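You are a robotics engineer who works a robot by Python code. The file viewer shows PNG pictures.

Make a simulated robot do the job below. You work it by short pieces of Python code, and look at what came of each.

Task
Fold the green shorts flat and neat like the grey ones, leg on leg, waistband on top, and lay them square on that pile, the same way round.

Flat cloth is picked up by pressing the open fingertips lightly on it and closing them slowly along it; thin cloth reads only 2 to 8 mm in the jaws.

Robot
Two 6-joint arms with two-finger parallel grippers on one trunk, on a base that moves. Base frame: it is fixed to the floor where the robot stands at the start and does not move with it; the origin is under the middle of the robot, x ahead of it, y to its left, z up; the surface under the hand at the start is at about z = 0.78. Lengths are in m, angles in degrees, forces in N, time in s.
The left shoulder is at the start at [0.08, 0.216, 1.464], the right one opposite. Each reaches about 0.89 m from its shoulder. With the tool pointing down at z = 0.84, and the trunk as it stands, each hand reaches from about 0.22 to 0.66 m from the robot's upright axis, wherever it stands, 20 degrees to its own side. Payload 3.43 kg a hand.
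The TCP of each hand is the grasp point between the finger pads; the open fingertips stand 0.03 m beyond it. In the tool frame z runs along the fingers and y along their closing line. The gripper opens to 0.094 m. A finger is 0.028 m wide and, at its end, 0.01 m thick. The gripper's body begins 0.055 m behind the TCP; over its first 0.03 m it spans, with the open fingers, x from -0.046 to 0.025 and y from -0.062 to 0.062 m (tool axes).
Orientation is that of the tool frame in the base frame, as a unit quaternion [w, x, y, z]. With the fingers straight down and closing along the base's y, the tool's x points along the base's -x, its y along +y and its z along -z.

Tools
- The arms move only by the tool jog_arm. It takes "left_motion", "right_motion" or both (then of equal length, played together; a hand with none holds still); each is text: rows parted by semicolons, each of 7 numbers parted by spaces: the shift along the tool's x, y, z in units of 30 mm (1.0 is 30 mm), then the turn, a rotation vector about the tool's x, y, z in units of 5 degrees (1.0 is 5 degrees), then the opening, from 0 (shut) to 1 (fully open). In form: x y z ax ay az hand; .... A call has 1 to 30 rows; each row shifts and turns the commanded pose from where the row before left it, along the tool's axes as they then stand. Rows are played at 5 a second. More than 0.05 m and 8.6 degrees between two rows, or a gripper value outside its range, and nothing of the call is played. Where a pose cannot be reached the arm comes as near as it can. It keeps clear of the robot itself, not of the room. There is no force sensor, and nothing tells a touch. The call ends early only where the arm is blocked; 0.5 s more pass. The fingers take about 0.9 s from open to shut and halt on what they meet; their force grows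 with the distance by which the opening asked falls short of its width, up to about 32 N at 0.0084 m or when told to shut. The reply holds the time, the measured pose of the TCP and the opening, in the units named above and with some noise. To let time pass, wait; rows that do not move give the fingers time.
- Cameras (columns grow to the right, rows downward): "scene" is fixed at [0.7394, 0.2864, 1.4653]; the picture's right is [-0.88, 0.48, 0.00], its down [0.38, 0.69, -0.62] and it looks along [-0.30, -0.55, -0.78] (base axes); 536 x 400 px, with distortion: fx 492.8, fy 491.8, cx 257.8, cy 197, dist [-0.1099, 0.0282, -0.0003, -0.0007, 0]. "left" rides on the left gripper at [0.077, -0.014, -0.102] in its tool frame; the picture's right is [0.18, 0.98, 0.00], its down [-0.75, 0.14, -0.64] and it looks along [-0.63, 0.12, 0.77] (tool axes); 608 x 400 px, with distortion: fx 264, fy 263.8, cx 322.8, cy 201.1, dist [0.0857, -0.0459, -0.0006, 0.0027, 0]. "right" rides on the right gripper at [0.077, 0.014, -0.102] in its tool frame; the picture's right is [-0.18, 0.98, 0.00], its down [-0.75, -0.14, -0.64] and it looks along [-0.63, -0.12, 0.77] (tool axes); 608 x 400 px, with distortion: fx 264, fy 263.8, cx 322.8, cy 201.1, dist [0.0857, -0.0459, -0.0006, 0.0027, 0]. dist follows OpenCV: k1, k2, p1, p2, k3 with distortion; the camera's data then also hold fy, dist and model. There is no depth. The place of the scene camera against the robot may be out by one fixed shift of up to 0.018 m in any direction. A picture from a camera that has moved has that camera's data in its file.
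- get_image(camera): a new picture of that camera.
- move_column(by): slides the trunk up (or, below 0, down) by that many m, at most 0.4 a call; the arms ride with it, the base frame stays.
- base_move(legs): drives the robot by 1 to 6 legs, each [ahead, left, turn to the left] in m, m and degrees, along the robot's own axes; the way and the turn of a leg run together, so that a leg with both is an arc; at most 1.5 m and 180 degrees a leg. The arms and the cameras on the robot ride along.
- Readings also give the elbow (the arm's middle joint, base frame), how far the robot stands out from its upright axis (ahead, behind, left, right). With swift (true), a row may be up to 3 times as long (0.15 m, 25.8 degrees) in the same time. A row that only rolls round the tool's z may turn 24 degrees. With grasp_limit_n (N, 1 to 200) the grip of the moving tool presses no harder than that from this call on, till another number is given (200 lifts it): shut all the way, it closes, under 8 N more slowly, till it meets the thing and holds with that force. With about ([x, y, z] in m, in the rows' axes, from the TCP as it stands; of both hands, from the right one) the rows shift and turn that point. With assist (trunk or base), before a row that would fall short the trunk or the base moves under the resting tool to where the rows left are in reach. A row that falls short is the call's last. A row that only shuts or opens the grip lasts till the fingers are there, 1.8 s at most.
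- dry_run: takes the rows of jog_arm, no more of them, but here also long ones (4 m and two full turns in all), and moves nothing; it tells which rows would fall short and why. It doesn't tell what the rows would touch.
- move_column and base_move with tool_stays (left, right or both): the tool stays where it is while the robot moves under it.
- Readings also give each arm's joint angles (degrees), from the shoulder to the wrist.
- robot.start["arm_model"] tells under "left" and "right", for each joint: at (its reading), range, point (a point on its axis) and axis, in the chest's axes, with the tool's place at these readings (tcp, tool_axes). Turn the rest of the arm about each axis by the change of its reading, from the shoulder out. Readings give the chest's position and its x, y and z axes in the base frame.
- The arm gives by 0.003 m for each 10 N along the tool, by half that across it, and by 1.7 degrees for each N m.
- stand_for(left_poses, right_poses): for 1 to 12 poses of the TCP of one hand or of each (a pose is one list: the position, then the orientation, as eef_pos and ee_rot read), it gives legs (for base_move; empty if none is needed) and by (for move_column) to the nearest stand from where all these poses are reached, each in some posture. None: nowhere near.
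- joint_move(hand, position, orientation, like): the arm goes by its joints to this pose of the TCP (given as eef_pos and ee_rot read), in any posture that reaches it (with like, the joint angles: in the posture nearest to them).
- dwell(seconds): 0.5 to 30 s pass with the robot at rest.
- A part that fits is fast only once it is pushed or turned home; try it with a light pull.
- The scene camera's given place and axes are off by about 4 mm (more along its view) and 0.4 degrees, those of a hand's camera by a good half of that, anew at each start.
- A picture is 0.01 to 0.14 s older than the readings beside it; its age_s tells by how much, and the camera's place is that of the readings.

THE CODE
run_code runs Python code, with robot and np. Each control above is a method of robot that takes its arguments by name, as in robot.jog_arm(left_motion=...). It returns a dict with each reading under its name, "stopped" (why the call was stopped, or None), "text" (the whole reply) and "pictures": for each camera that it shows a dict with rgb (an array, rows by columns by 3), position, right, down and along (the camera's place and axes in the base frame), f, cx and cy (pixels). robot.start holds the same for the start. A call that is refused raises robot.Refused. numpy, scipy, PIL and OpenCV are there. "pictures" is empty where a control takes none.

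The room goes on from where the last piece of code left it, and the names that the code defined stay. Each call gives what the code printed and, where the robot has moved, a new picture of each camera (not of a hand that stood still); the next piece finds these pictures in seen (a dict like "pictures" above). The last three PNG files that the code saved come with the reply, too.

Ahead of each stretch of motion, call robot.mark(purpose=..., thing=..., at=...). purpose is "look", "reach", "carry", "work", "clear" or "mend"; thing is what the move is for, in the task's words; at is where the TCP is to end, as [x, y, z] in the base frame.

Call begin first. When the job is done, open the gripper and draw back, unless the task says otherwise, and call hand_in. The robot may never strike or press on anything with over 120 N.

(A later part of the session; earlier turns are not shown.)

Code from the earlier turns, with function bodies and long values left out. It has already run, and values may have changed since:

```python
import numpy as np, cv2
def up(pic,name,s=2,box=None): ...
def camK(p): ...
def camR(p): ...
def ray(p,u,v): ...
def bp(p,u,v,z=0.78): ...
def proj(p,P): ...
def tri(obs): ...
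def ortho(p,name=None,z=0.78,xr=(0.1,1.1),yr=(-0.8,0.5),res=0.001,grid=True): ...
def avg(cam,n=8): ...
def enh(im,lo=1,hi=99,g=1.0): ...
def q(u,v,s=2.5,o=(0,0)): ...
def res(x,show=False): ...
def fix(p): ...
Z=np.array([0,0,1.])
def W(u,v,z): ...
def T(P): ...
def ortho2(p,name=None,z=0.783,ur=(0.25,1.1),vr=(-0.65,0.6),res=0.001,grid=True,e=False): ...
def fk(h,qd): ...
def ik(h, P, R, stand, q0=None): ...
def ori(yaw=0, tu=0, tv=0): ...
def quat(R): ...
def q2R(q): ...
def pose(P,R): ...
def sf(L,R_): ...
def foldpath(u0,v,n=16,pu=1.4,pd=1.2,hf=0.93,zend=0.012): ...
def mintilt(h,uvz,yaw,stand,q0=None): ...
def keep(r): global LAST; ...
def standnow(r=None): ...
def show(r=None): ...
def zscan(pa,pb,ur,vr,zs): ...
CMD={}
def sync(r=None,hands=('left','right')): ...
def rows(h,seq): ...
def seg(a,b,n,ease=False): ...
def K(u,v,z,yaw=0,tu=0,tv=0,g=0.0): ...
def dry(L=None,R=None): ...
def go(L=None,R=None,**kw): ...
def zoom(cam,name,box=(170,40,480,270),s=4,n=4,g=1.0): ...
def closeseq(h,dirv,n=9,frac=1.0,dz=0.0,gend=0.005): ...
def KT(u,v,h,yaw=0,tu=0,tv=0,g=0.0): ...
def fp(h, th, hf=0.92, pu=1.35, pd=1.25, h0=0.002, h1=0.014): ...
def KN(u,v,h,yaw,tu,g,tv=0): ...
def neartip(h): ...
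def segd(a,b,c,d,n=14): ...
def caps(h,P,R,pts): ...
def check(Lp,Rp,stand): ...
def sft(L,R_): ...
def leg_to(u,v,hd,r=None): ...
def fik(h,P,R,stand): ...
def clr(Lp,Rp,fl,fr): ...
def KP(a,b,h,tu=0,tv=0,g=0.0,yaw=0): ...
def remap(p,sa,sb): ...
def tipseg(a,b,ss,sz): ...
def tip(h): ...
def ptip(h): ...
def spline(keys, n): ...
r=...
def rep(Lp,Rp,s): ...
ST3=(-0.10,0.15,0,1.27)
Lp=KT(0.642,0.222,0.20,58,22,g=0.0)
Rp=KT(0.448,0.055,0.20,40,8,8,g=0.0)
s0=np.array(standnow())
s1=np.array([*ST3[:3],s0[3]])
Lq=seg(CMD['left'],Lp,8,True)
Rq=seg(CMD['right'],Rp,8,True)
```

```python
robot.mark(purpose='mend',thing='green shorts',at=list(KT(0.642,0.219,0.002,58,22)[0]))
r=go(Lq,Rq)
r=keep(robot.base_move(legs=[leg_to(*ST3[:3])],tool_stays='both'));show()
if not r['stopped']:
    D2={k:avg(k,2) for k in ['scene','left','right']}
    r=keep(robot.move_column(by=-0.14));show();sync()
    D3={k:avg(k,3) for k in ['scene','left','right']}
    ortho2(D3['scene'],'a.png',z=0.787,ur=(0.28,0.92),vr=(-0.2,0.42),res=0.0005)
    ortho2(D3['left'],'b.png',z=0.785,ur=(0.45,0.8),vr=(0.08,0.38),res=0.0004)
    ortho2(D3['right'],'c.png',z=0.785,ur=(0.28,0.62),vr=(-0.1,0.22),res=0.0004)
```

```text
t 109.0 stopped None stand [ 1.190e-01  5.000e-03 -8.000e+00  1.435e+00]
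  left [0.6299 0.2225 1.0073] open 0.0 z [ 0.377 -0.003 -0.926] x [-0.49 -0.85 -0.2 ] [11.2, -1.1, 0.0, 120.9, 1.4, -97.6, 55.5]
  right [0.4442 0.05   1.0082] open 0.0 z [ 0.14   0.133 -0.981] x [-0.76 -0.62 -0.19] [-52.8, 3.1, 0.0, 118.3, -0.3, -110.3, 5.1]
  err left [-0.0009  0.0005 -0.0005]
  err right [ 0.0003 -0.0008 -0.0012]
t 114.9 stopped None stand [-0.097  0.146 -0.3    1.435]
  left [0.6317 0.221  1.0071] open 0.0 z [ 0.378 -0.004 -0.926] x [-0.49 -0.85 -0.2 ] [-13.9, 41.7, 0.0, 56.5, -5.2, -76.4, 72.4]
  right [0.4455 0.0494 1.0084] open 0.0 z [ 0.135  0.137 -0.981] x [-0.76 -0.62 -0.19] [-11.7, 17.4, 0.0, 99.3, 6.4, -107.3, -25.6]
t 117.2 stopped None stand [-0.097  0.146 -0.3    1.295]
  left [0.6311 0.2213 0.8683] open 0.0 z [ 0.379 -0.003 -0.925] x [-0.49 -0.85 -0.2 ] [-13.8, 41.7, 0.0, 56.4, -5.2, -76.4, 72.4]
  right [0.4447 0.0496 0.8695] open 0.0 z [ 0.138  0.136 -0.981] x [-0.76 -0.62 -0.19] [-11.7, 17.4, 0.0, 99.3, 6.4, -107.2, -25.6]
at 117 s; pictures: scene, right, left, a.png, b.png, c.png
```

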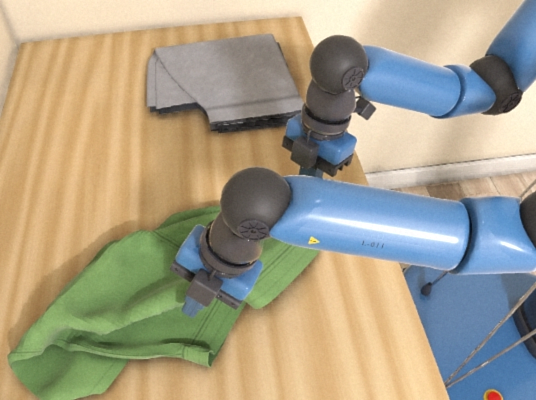

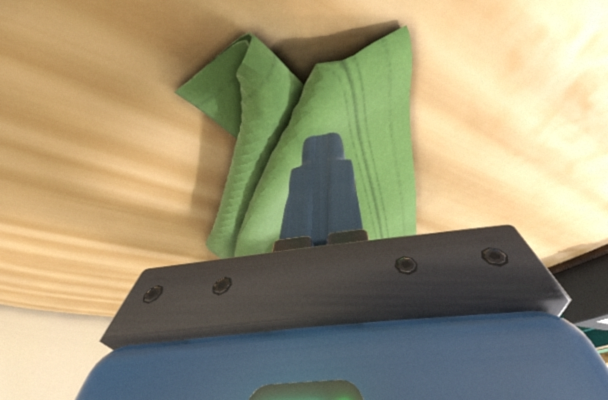

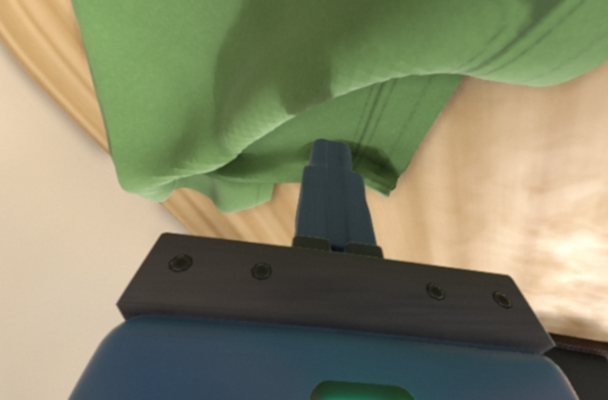

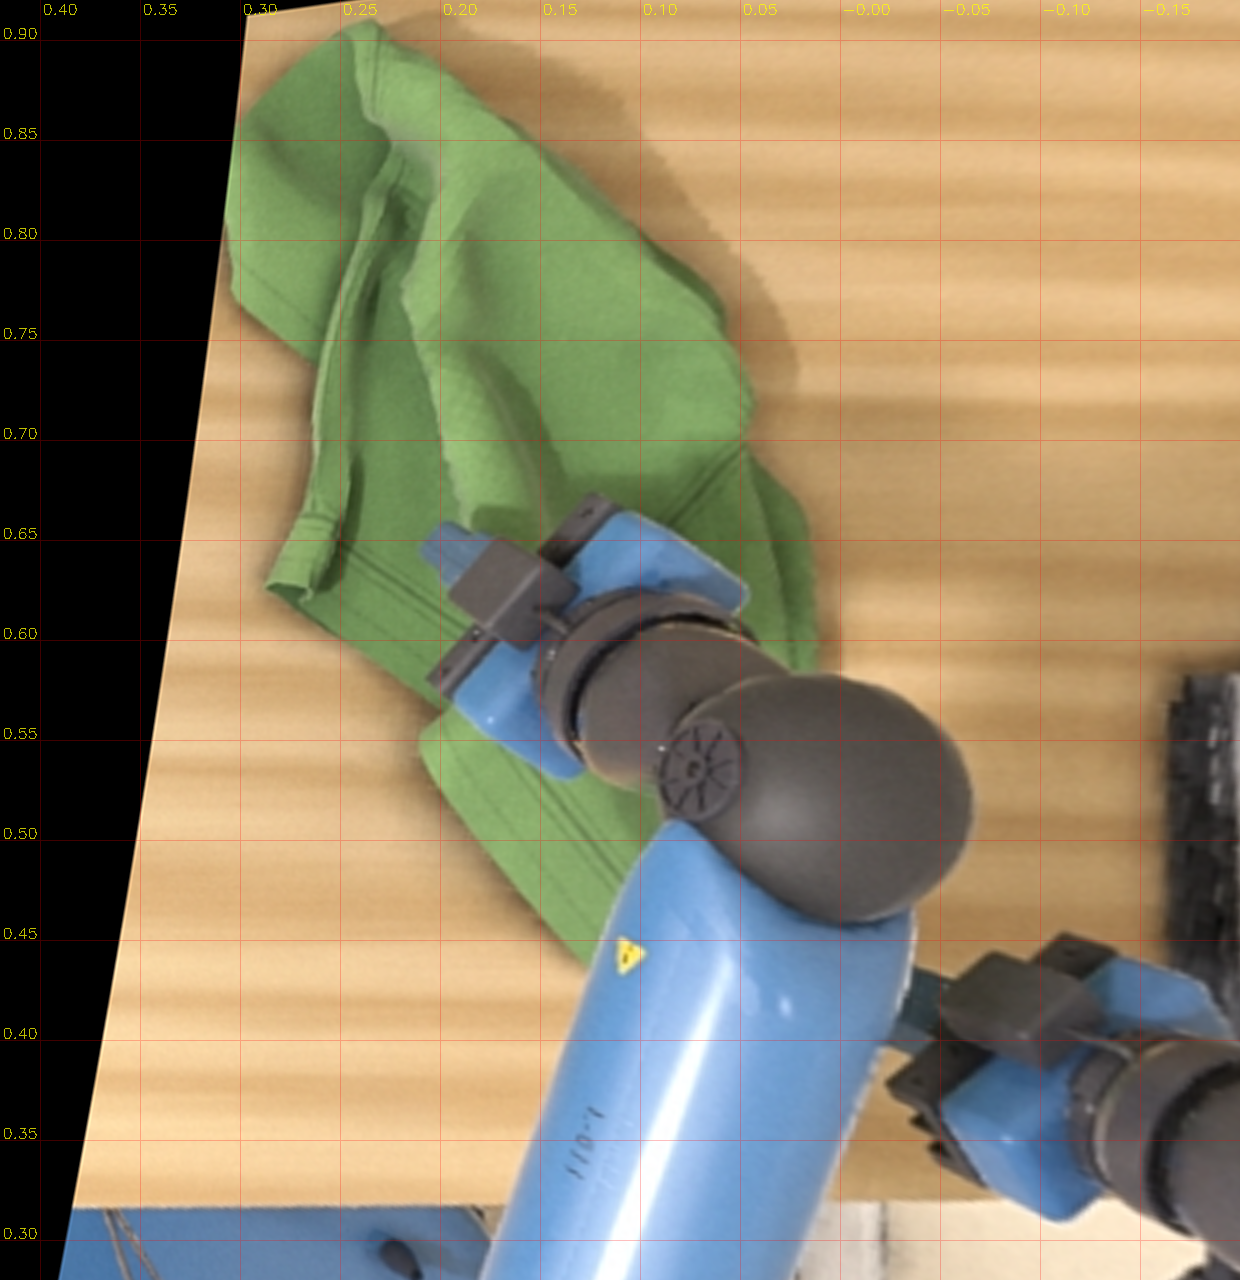

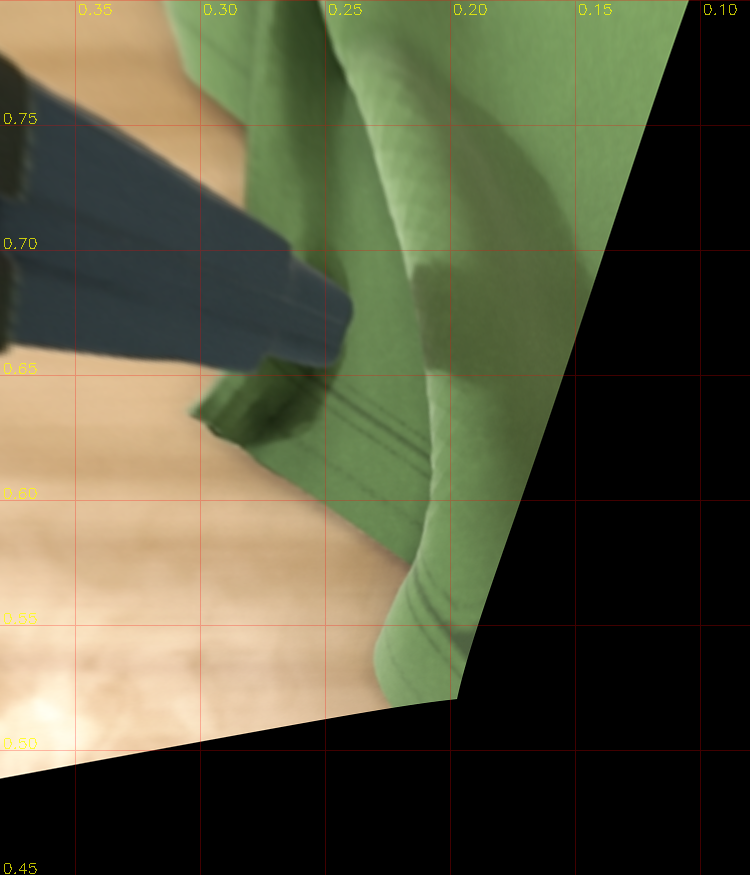

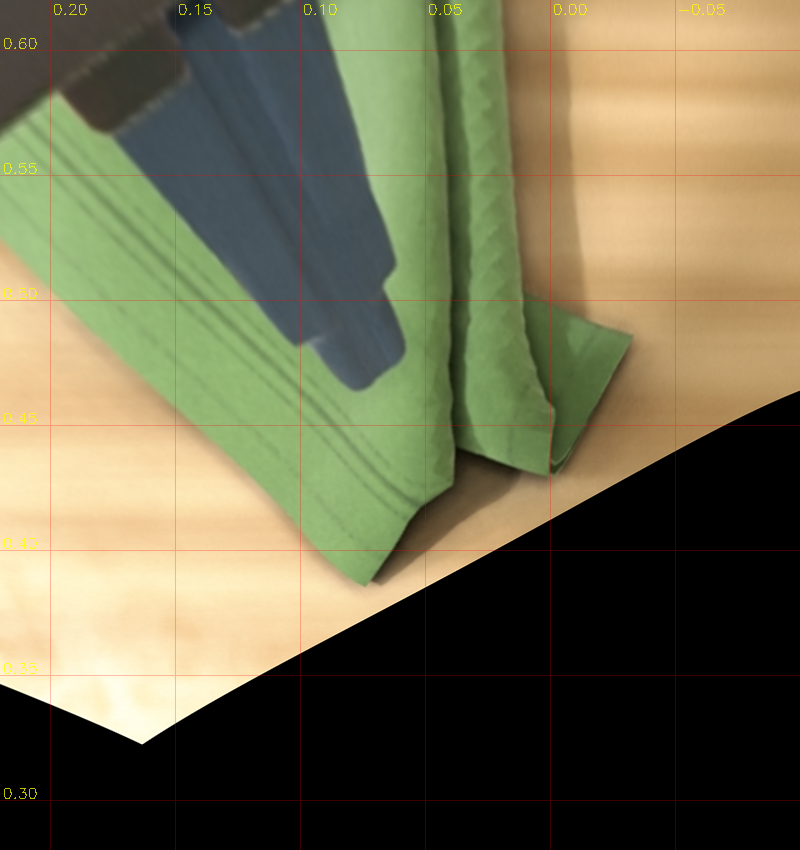

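```python
def KC(u,v,hc,yaw,tu,tv=0,g=0.0):
    # closed fingertip; its lowest corner at height hc
    R=ori(yaw,tu,tv);drop=0.012*abs(R[2,0])+0.007*abs(R[2,1])
    return KT(u,v,hc+drop,yaw,tu,tv,g)
Lq=seg(CMD['left'],KC(0.645,0.234,0.02,58,19),2)+[KC(0.645,0.234,0.008,58,19),KC(0.645,0.234,0.0015,58,19)]
Rq=seg(CMD['right'],KC(0.435,0.070,0.02,44,3),2)+[KC(0.435,0.070,0.008,44,3),KC(0.435,0.070,0.0022,44,3)]
r=dry(Lq,Rq)
if 'every row' in r['text']:
    robot.mark(purpose='mend',thing='green shorts',at=list(Lq[-1][0]))
    go(Lq,Rq);zoom('left','a.png',box=(150,0,520,250),s=3,n=2,g=0.8);zoom('right','b.png',box=(130,0,500,250),s=3,n=2,g=0.8)
```

```text
every row is in reach
t 118.5 stopped None stand [-0.097  0.146 -0.3    1.296]
  left [0.6347 0.234  0.8157] open 0.0 z [ 0.332 -0.005 -0.943] x [-0.5  -0.85 -0.17] [-12.3, 45.9, 0.0, 39.6, -4.2, -66.8, 71.6]
  right [0.4336 0.0697 0.8141] open 0.0 z [ 0.056  0.002 -0.998] x [-0.72 -0.69 -0.04] [-17.3, 18.1, 0.0, 88.6, -0.8, -103.7, -27.1]
  err left [-0.0005  0.      0.0018]
  err right [ 0.0002 -0.0003  0.0012]
at 118 s; pictures: scene, right, left, a.png, b.png
```

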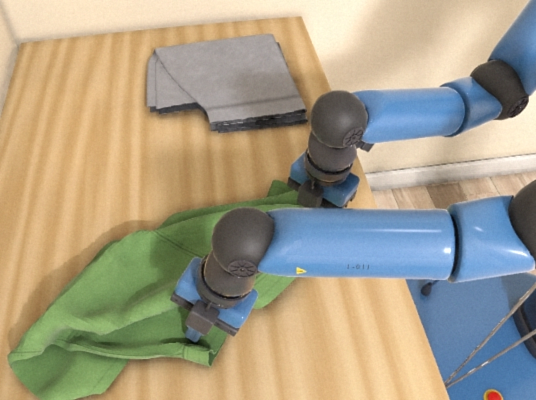

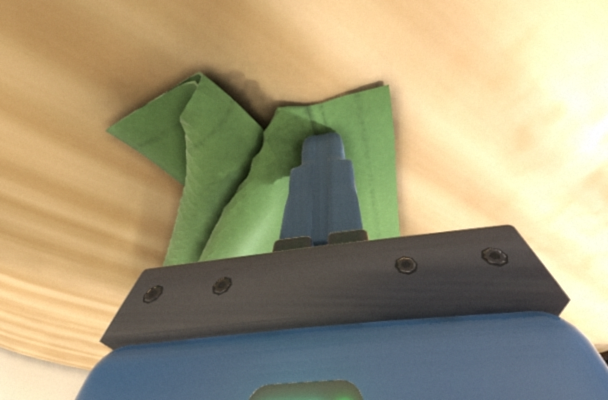

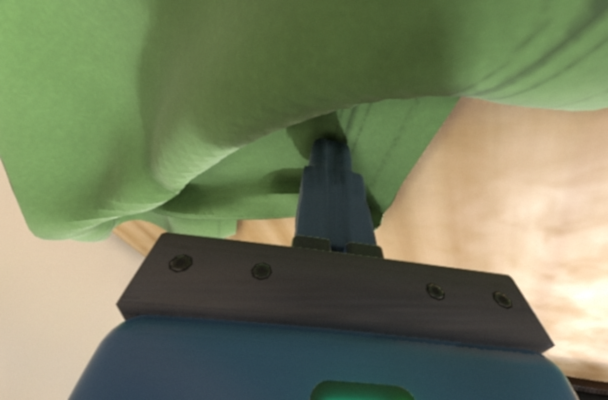

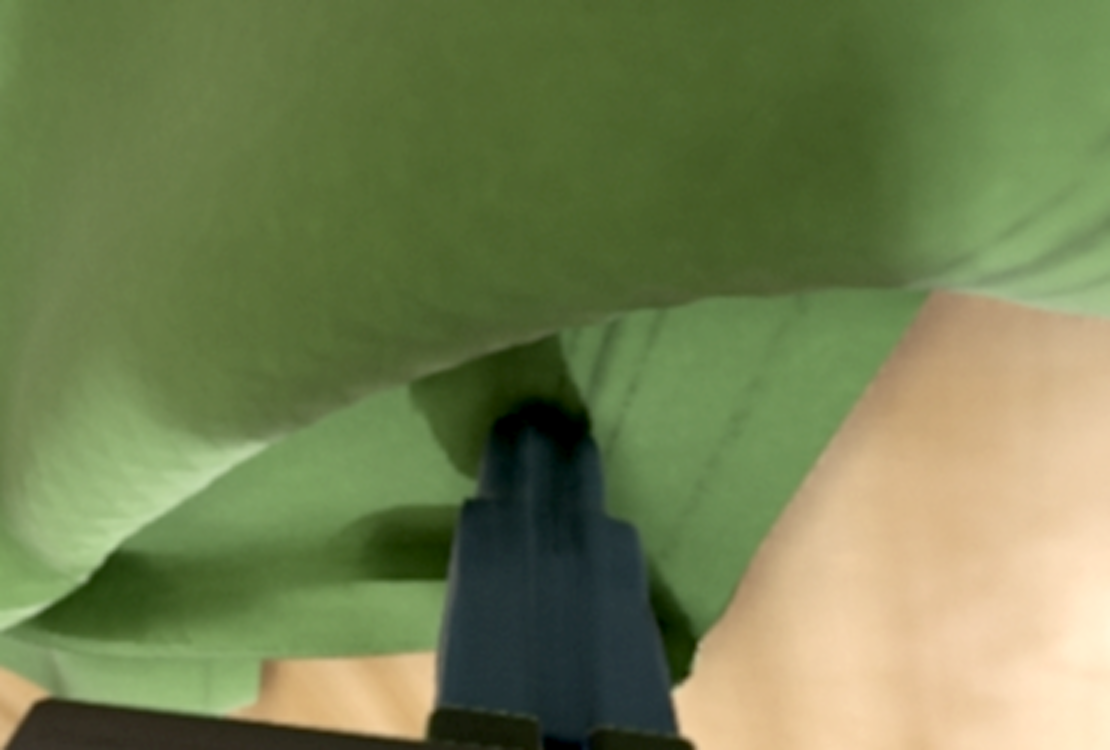

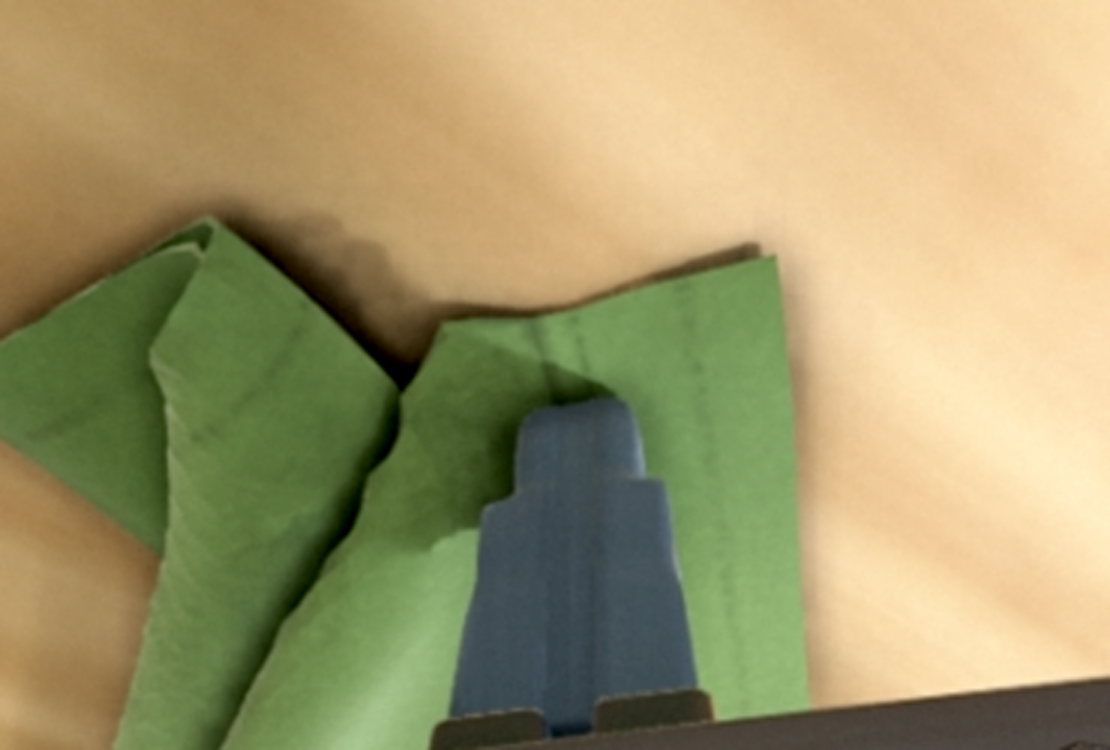

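```python
from scipy.interpolate import PchipInterpolator as PI
def slide(keys,n):
    keys=np.array(keys,float);f=PI(np.linspace(0,1,len(keys)),keys);x=np.linspace(0,1,n+1)[1:];x=0.6*x+0.4*(3*x*x-2*x**3)
    return [KC(*f(min(s,1))) for s in x]
Lq=slide([(0.645,0.234,0.0015,58,19),(0.51,0.285,0.0017,72,12),(0.365,0.295,0.002,87,5)],15)
Rq=slide([(0.435,0.070,0.0020,44,3),(0.40,0.03,0.0019,64,3),(0.355,0.003,0.0019,87,4)],15)
r=dry(Lq,Rq)
if 'every row' in r['text']:
    robot.mark(purpose='mend',thing='green shorts',at=list(Lq[-1][0]))
    go(Lq,Rq)
    D3={k:avg(k,2) for k in ['scene','left','right']}
    ortho2(D3['scene'],'a.png',z=0.787,ur=(0.25,0.85),vr=(-0.2,0.45),res=0.0006)
    ortho2(D3['left'],'b.png',z=0.783,ur=(0.25,0.5),vr=(0.18,0.42),res=0.0003)
    ortho2(D3['right'],'c.png',z=0.783,ur=(0.25,0.5),vr=(-0.12,0.12),res=0.0003)
```

```text
every row is in reach
t 121.8 stopped None stand [-0.097  0.146 -0.3    1.295]
  left [0.3631 0.2948 0.8139] open 0.0 z [ 0.09   0.001 -0.996] x [-0.05 -1.   -0.01] [-10.7, 3.7, 0.0, 107.8, -1.1, -106.4, 97.3]
  right [0.3533 0.0027 0.8136] open 0.0 z [ 0.075  0.004 -0.997] x [-0.06 -1.   -0.01] [-11.2, 2.8, 0.0, 108.8, -0.7, -107.4, -75.9]
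  err left [ 0.0007 -0.0002  0.0014]
  err right [ 0.0004 -0.0003  0.0012]
at 122 s; pictures: scene, right, left, a.png, b.png, c.png
```

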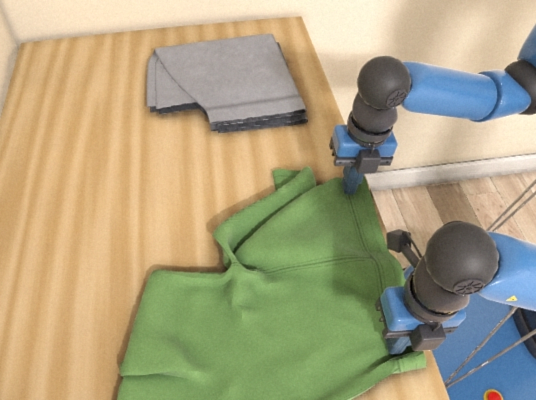

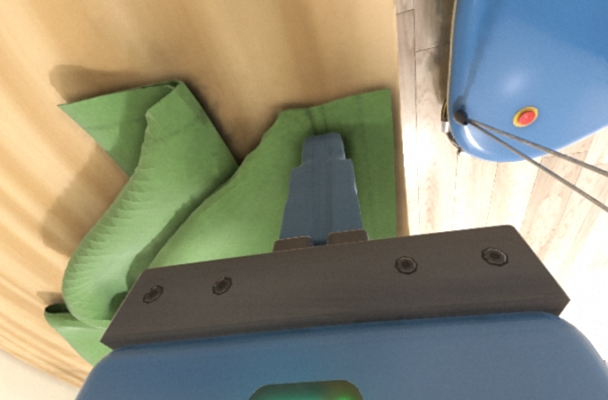

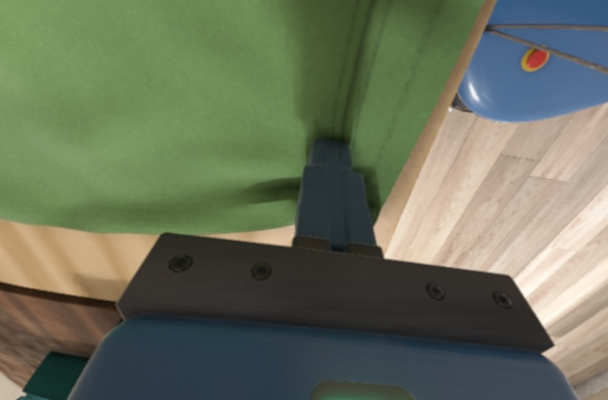

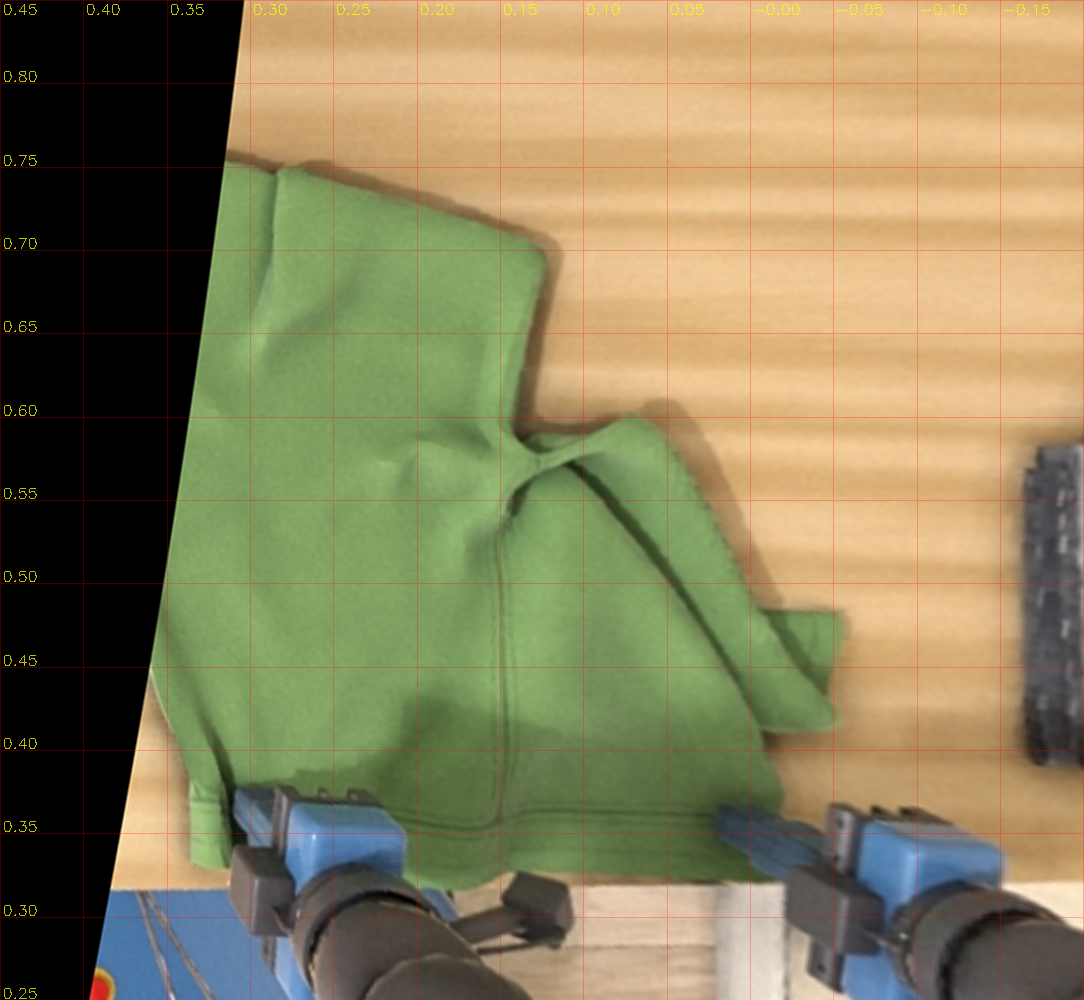

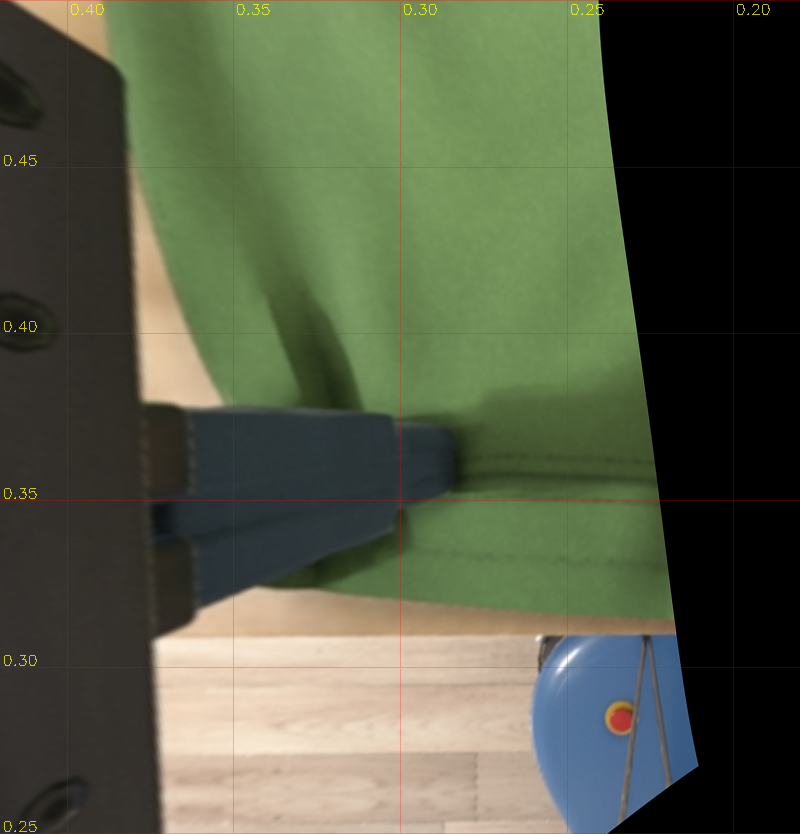

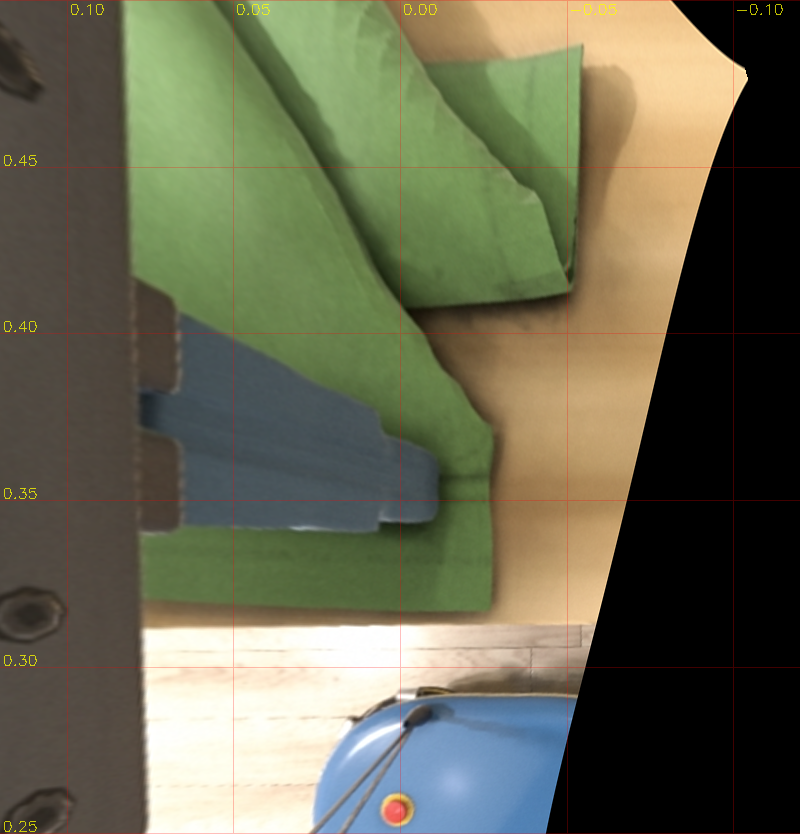

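```python
Lq=slide([(0.365,0.295,0.002,87,5),(0.317,0.297,0.0022,92,1.5)],5)
Rq=slide([(0.355,0.003,0.0019,87,4),(0.316,0.001,0.0021,89,1.5)],5)
Lq+=[KT(0.316,0.297,0.02,92,6),KT(0.308,0.298,0.045,91,13,g=0.015)];Rq+=[KT(0.315,0.001,0.02,89,6),KT(0.307,0.0,0.045,90,13,g=0.015)]
Lq+=spline([Lq[-1],KT(0.265,0.305,0.05,90,36,g=0.05),KT(0.225,0.312,0.022,90,60,g=0.07)],8)
Rq+=spline([Rq[-1],KT(0.265,-0.004,0.05,90,36,g=0.05),KT(0.225,-0.008,0.022,90,60,g=0.07)],8)
r=dry(Lq,Rq)
if 'every row' in r['text']:
    robot.mark(purpose='mend',thing='green shorts',at=list(Lq[-1][0]))
    go(Lq,Rq)
    D4={k:avg(k,3) for k in ['scene','left','right']}
    up(D4['left'],'a.png',2);up(D4['right'],'b.png',2)
    ortho2(D4['scene'],'c.png',z=0.783,ur=(0.18,0.8),vr=(-0.2,0.45),res=0.0006)
```

```text
every row is in reach
t 126.2 stopped None stand [-0.097  0.146 -0.3    1.295]
  left [0.2    0.3117 0.8164] open 0.0702 z [ 0.864 -0.002 -0.503] x [-0. -1.  0.] [-51.6, -46.6, 0.0, 125.0, -60.4, -51.1, 170.3]
  right [ 0.2    -0.0084  0.8164] open 0.0696 z [ 0.865  0.001 -0.502] x [ 0. -1.  0.] [-55.3, -45.6, 0.0, 124.7, -60.7, -54.6, -8.4]
  err left [ 0.0009 -0.0003 -0.0006]
  err right [ 0.001  -0.0004 -0.0006]
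at 126 s; pictures: scene, right, left, a.png, b.png, c.png
```

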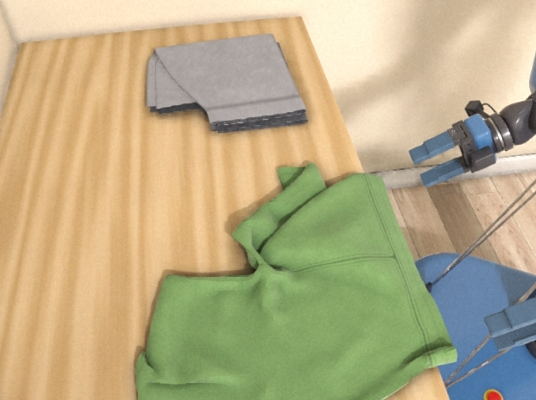

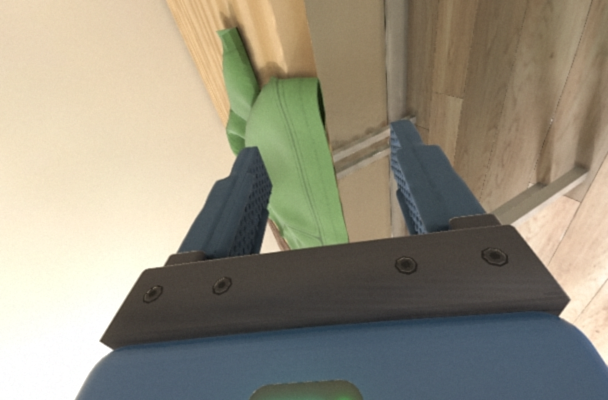

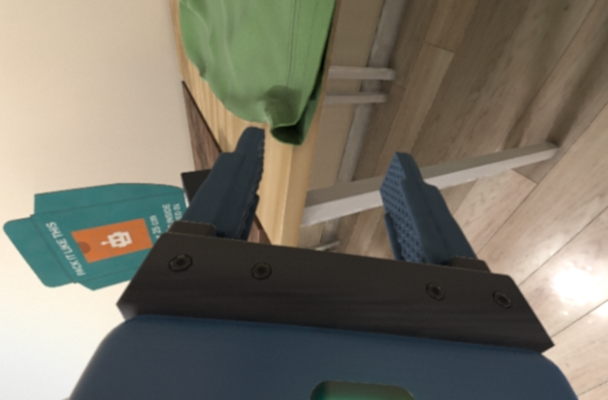

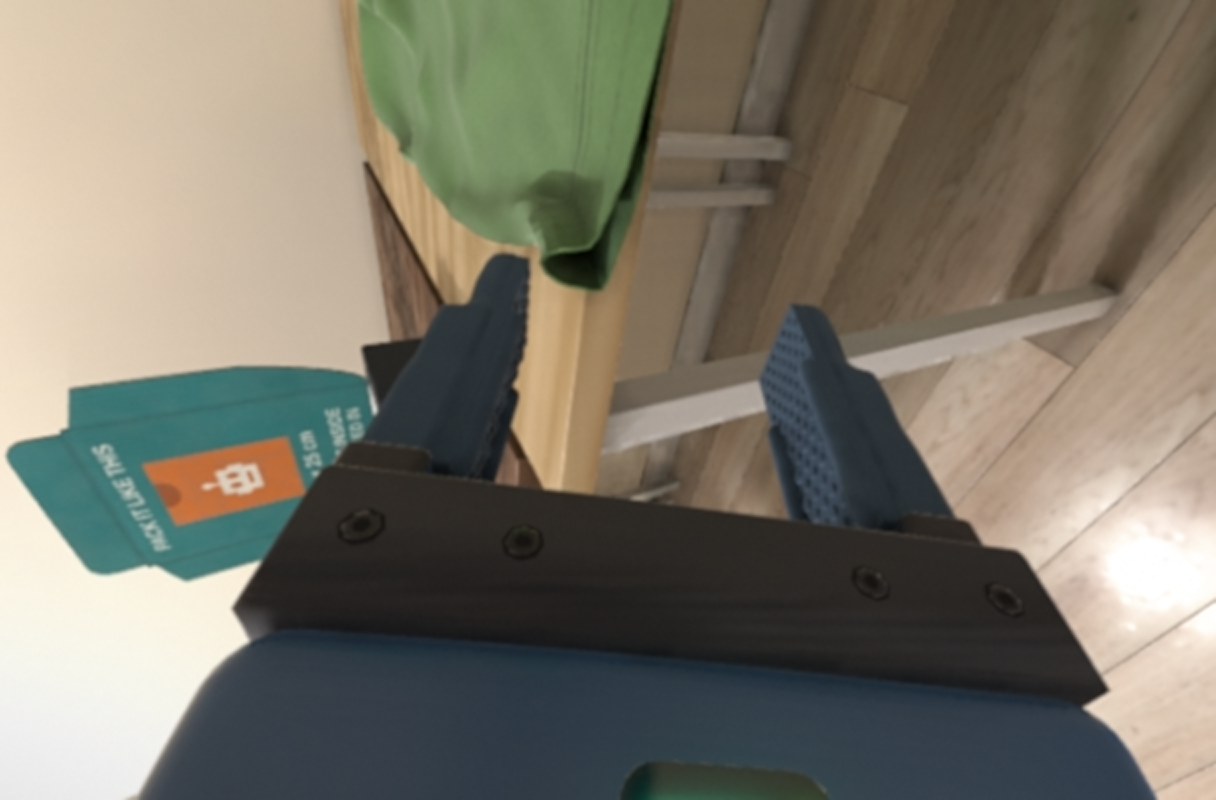

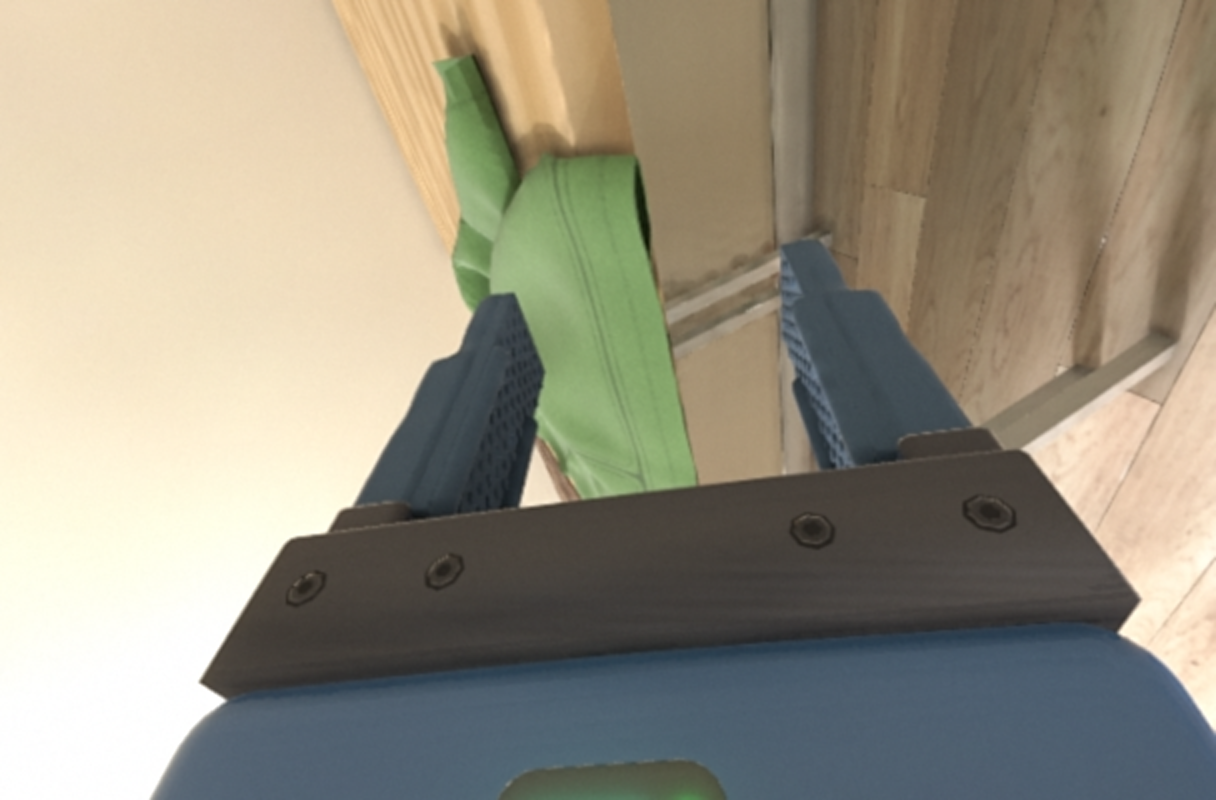

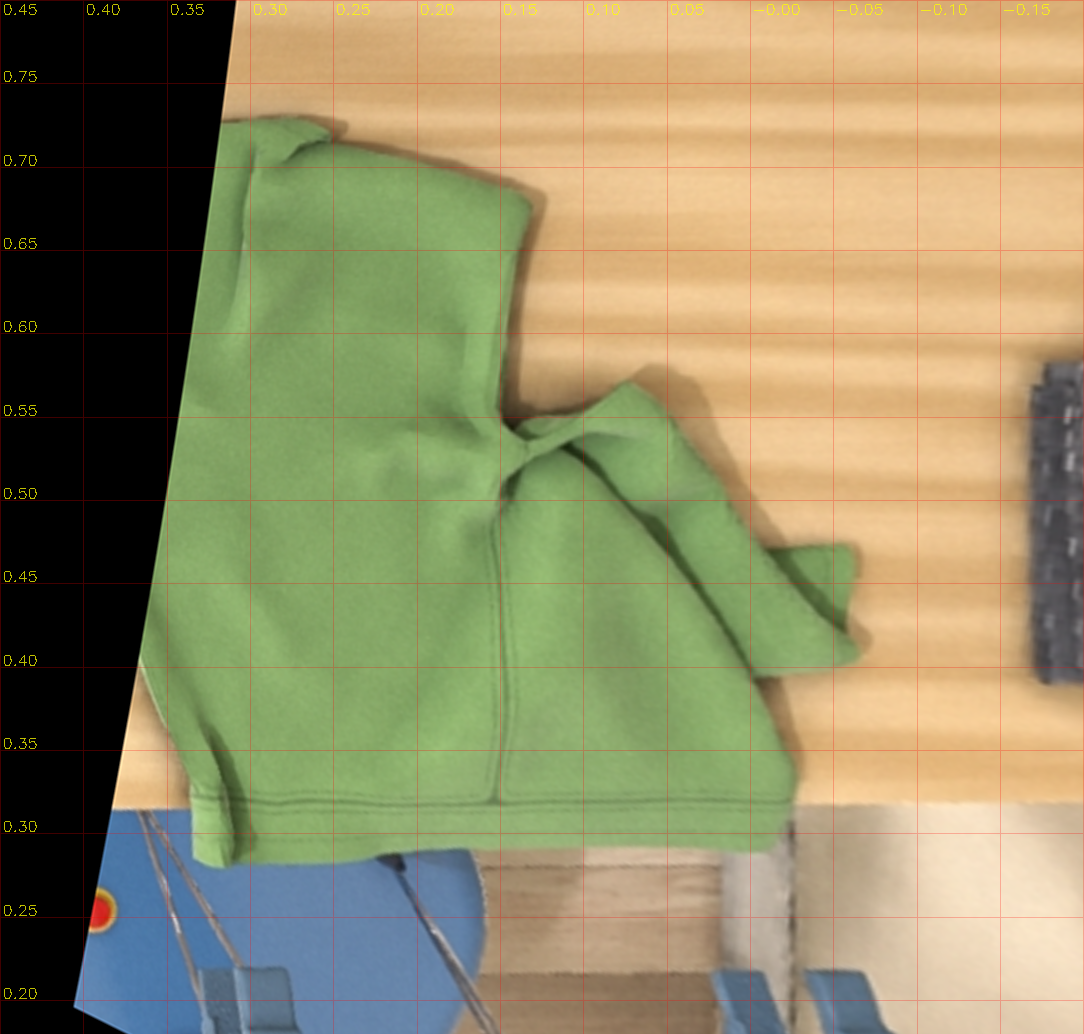

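```python
E0={c:avg(c,6) for c in ['scene','left','right']}
up(E0['scene'],'s.png',2.5);up(E0['left'],'l.png',2);up(E0['right'],'r.png',2)
show()
```

```text
t 126.2 stopped None stand [-0.097  0.146 -0.3    1.295]
  left [0.2    0.3117 0.8164] open 0.0702 z [ 0.864 -0.002 -0.503] x [-0. -1.  0.] [-51.6, -46.6, 0.0, 125.0, -60.4, -51.1, 170.3]
  right [ 0.2    -0.0084  0.8164] open 0.0696 z [ 0.865  0.001 -0.502] x [ 0. -1.  0.] [-55.3, -45.6, 0.0, 124.7, -60.7, -54.6, -8.4]
at 126 s; pictures: s.png, l.png, r.png
```

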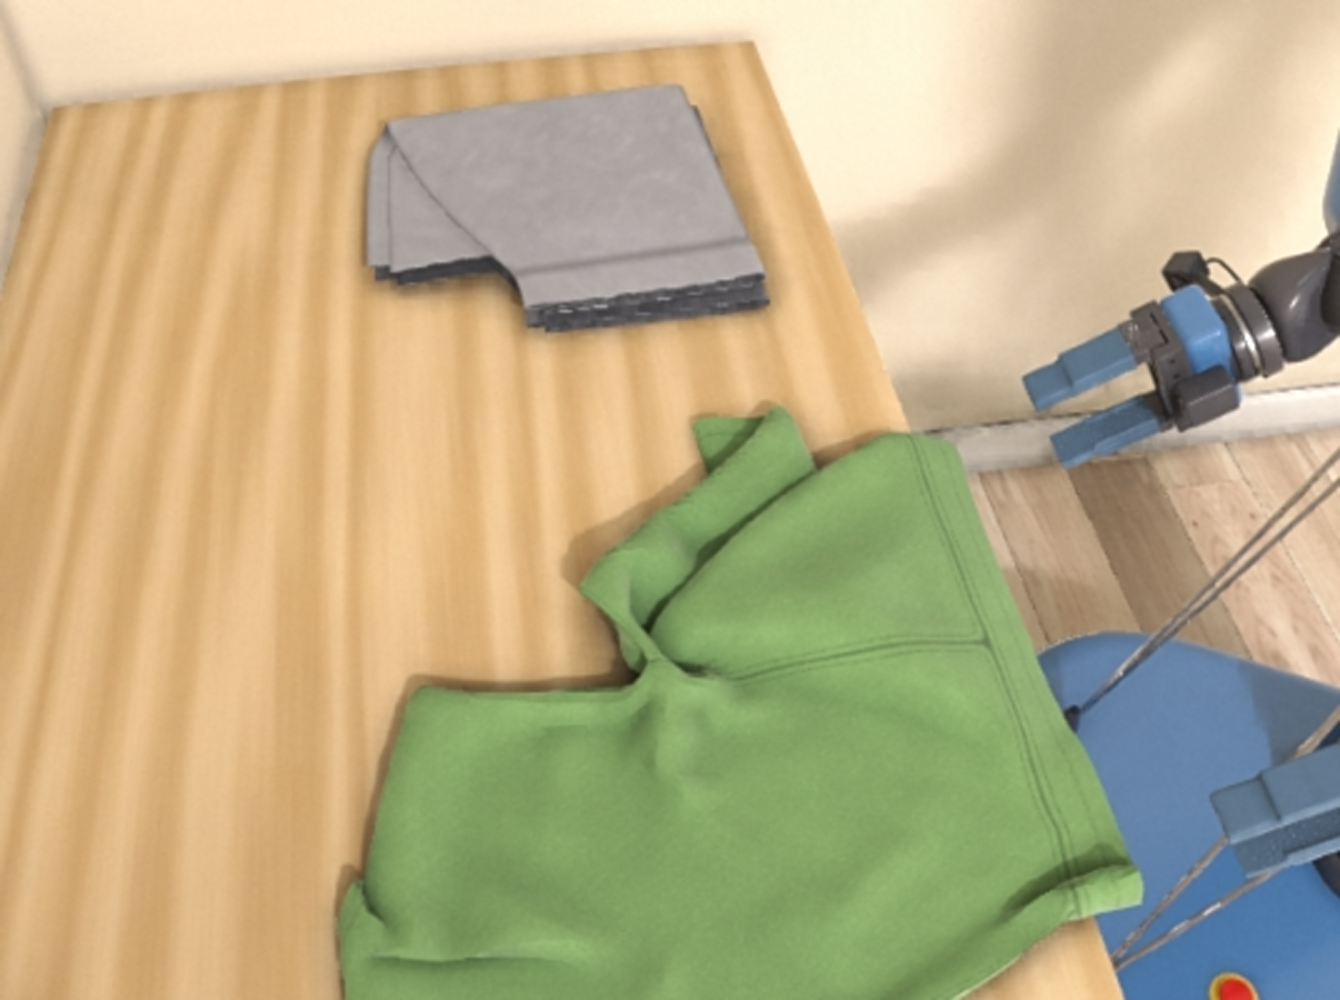

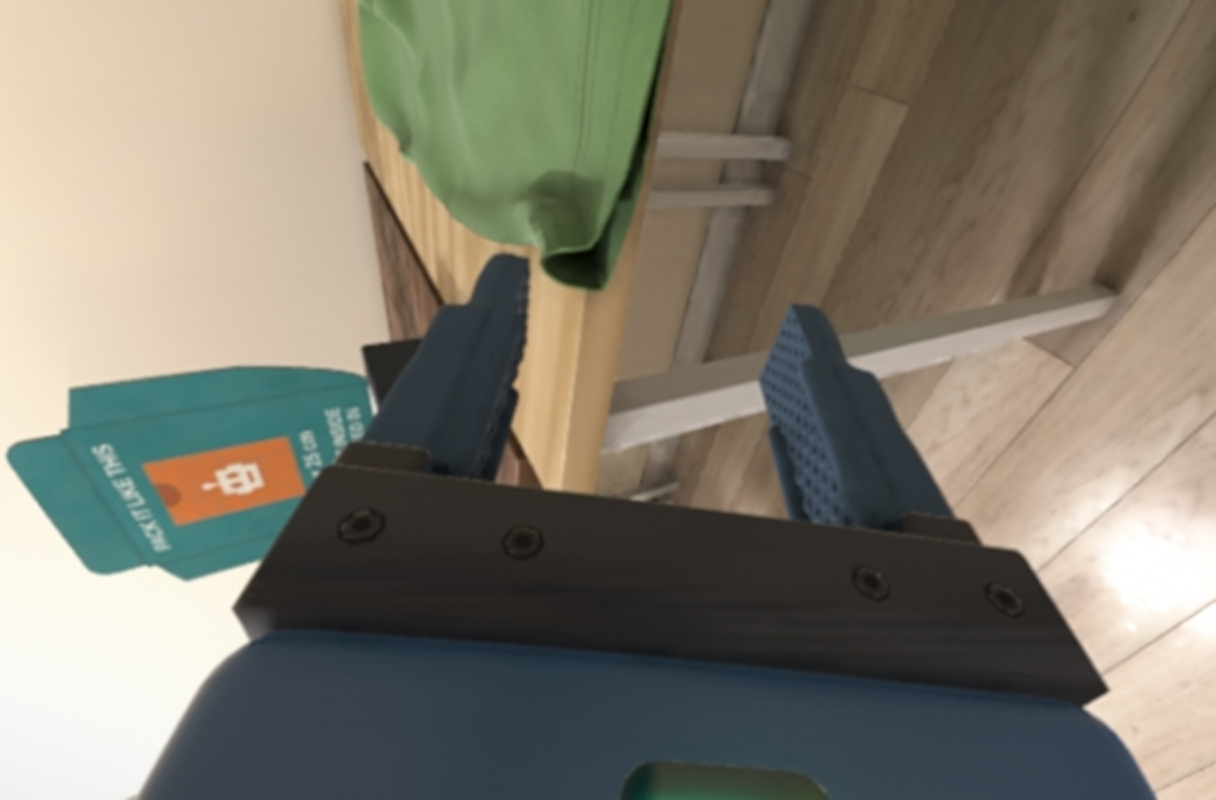

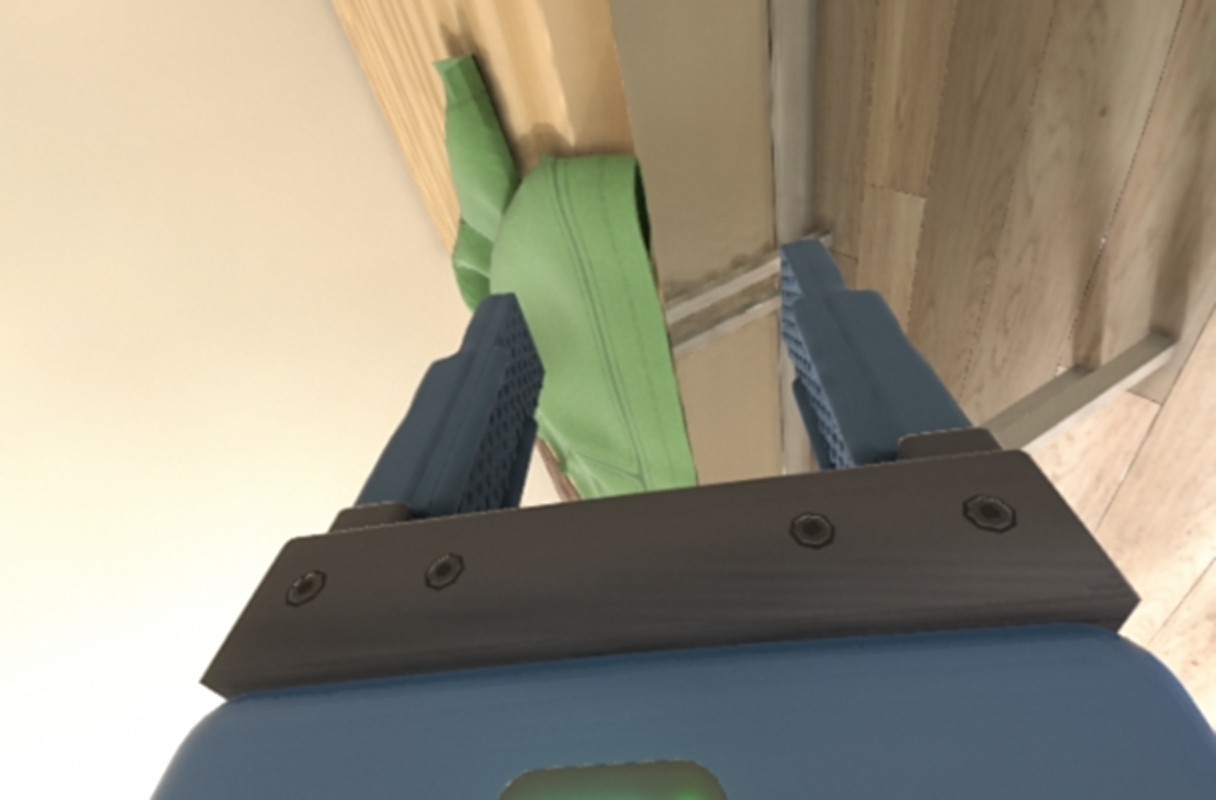

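```python
S=fix(E0['scene'])
def tt(name,obs):
    X,e=tri(obs);print(name,(T(X)-[0,0,.78]).round(4),np.round(e,4))
tt('R corner',[(S,*q(955,445)),(E0['right'],*q(636,157,2))])
tt('R seam',[(S,*q(910,434)),(E0['right'],*q(552,157,2))])
tt('L corner far',[(S,*q(1142,902)),(E0['left'],*q(600,288,2))])
tt('L corner top',[(S,*q(1138,868)),(E0['left'],*q(545,262,2))])
tt('R hem tip',[(S,*q(693,420)),(E0['right'],*q(435,63,2))])
ortho2(E0['scene'],'o.png',z=0.783,ur=(0.2,0.9),vr=(-0.25,0.5),res=0.0007)
up(E0['left'],'l.png',5,(220,60,380,200));up(E0['right'],'r.png',5,(220,40,400,200))
```

```text
R corner [ 0.2819 -0.0287 -0.0146] [0.0045 0.0045]
R seam [ 0.319  -0.029   0.0032] [0.0038 0.0038]
L corner far [0.2841 0.3352 0.0038] [0.0016 0.0016]
L corner top [0.2889 0.3238 0.026 ] [0.0027 0.0027]
R hem tip [ 0.4725 -0.0579  0.0066] [0.0002 0.0002]
at 126 s; pictures: o.png, l.png, r.png
```

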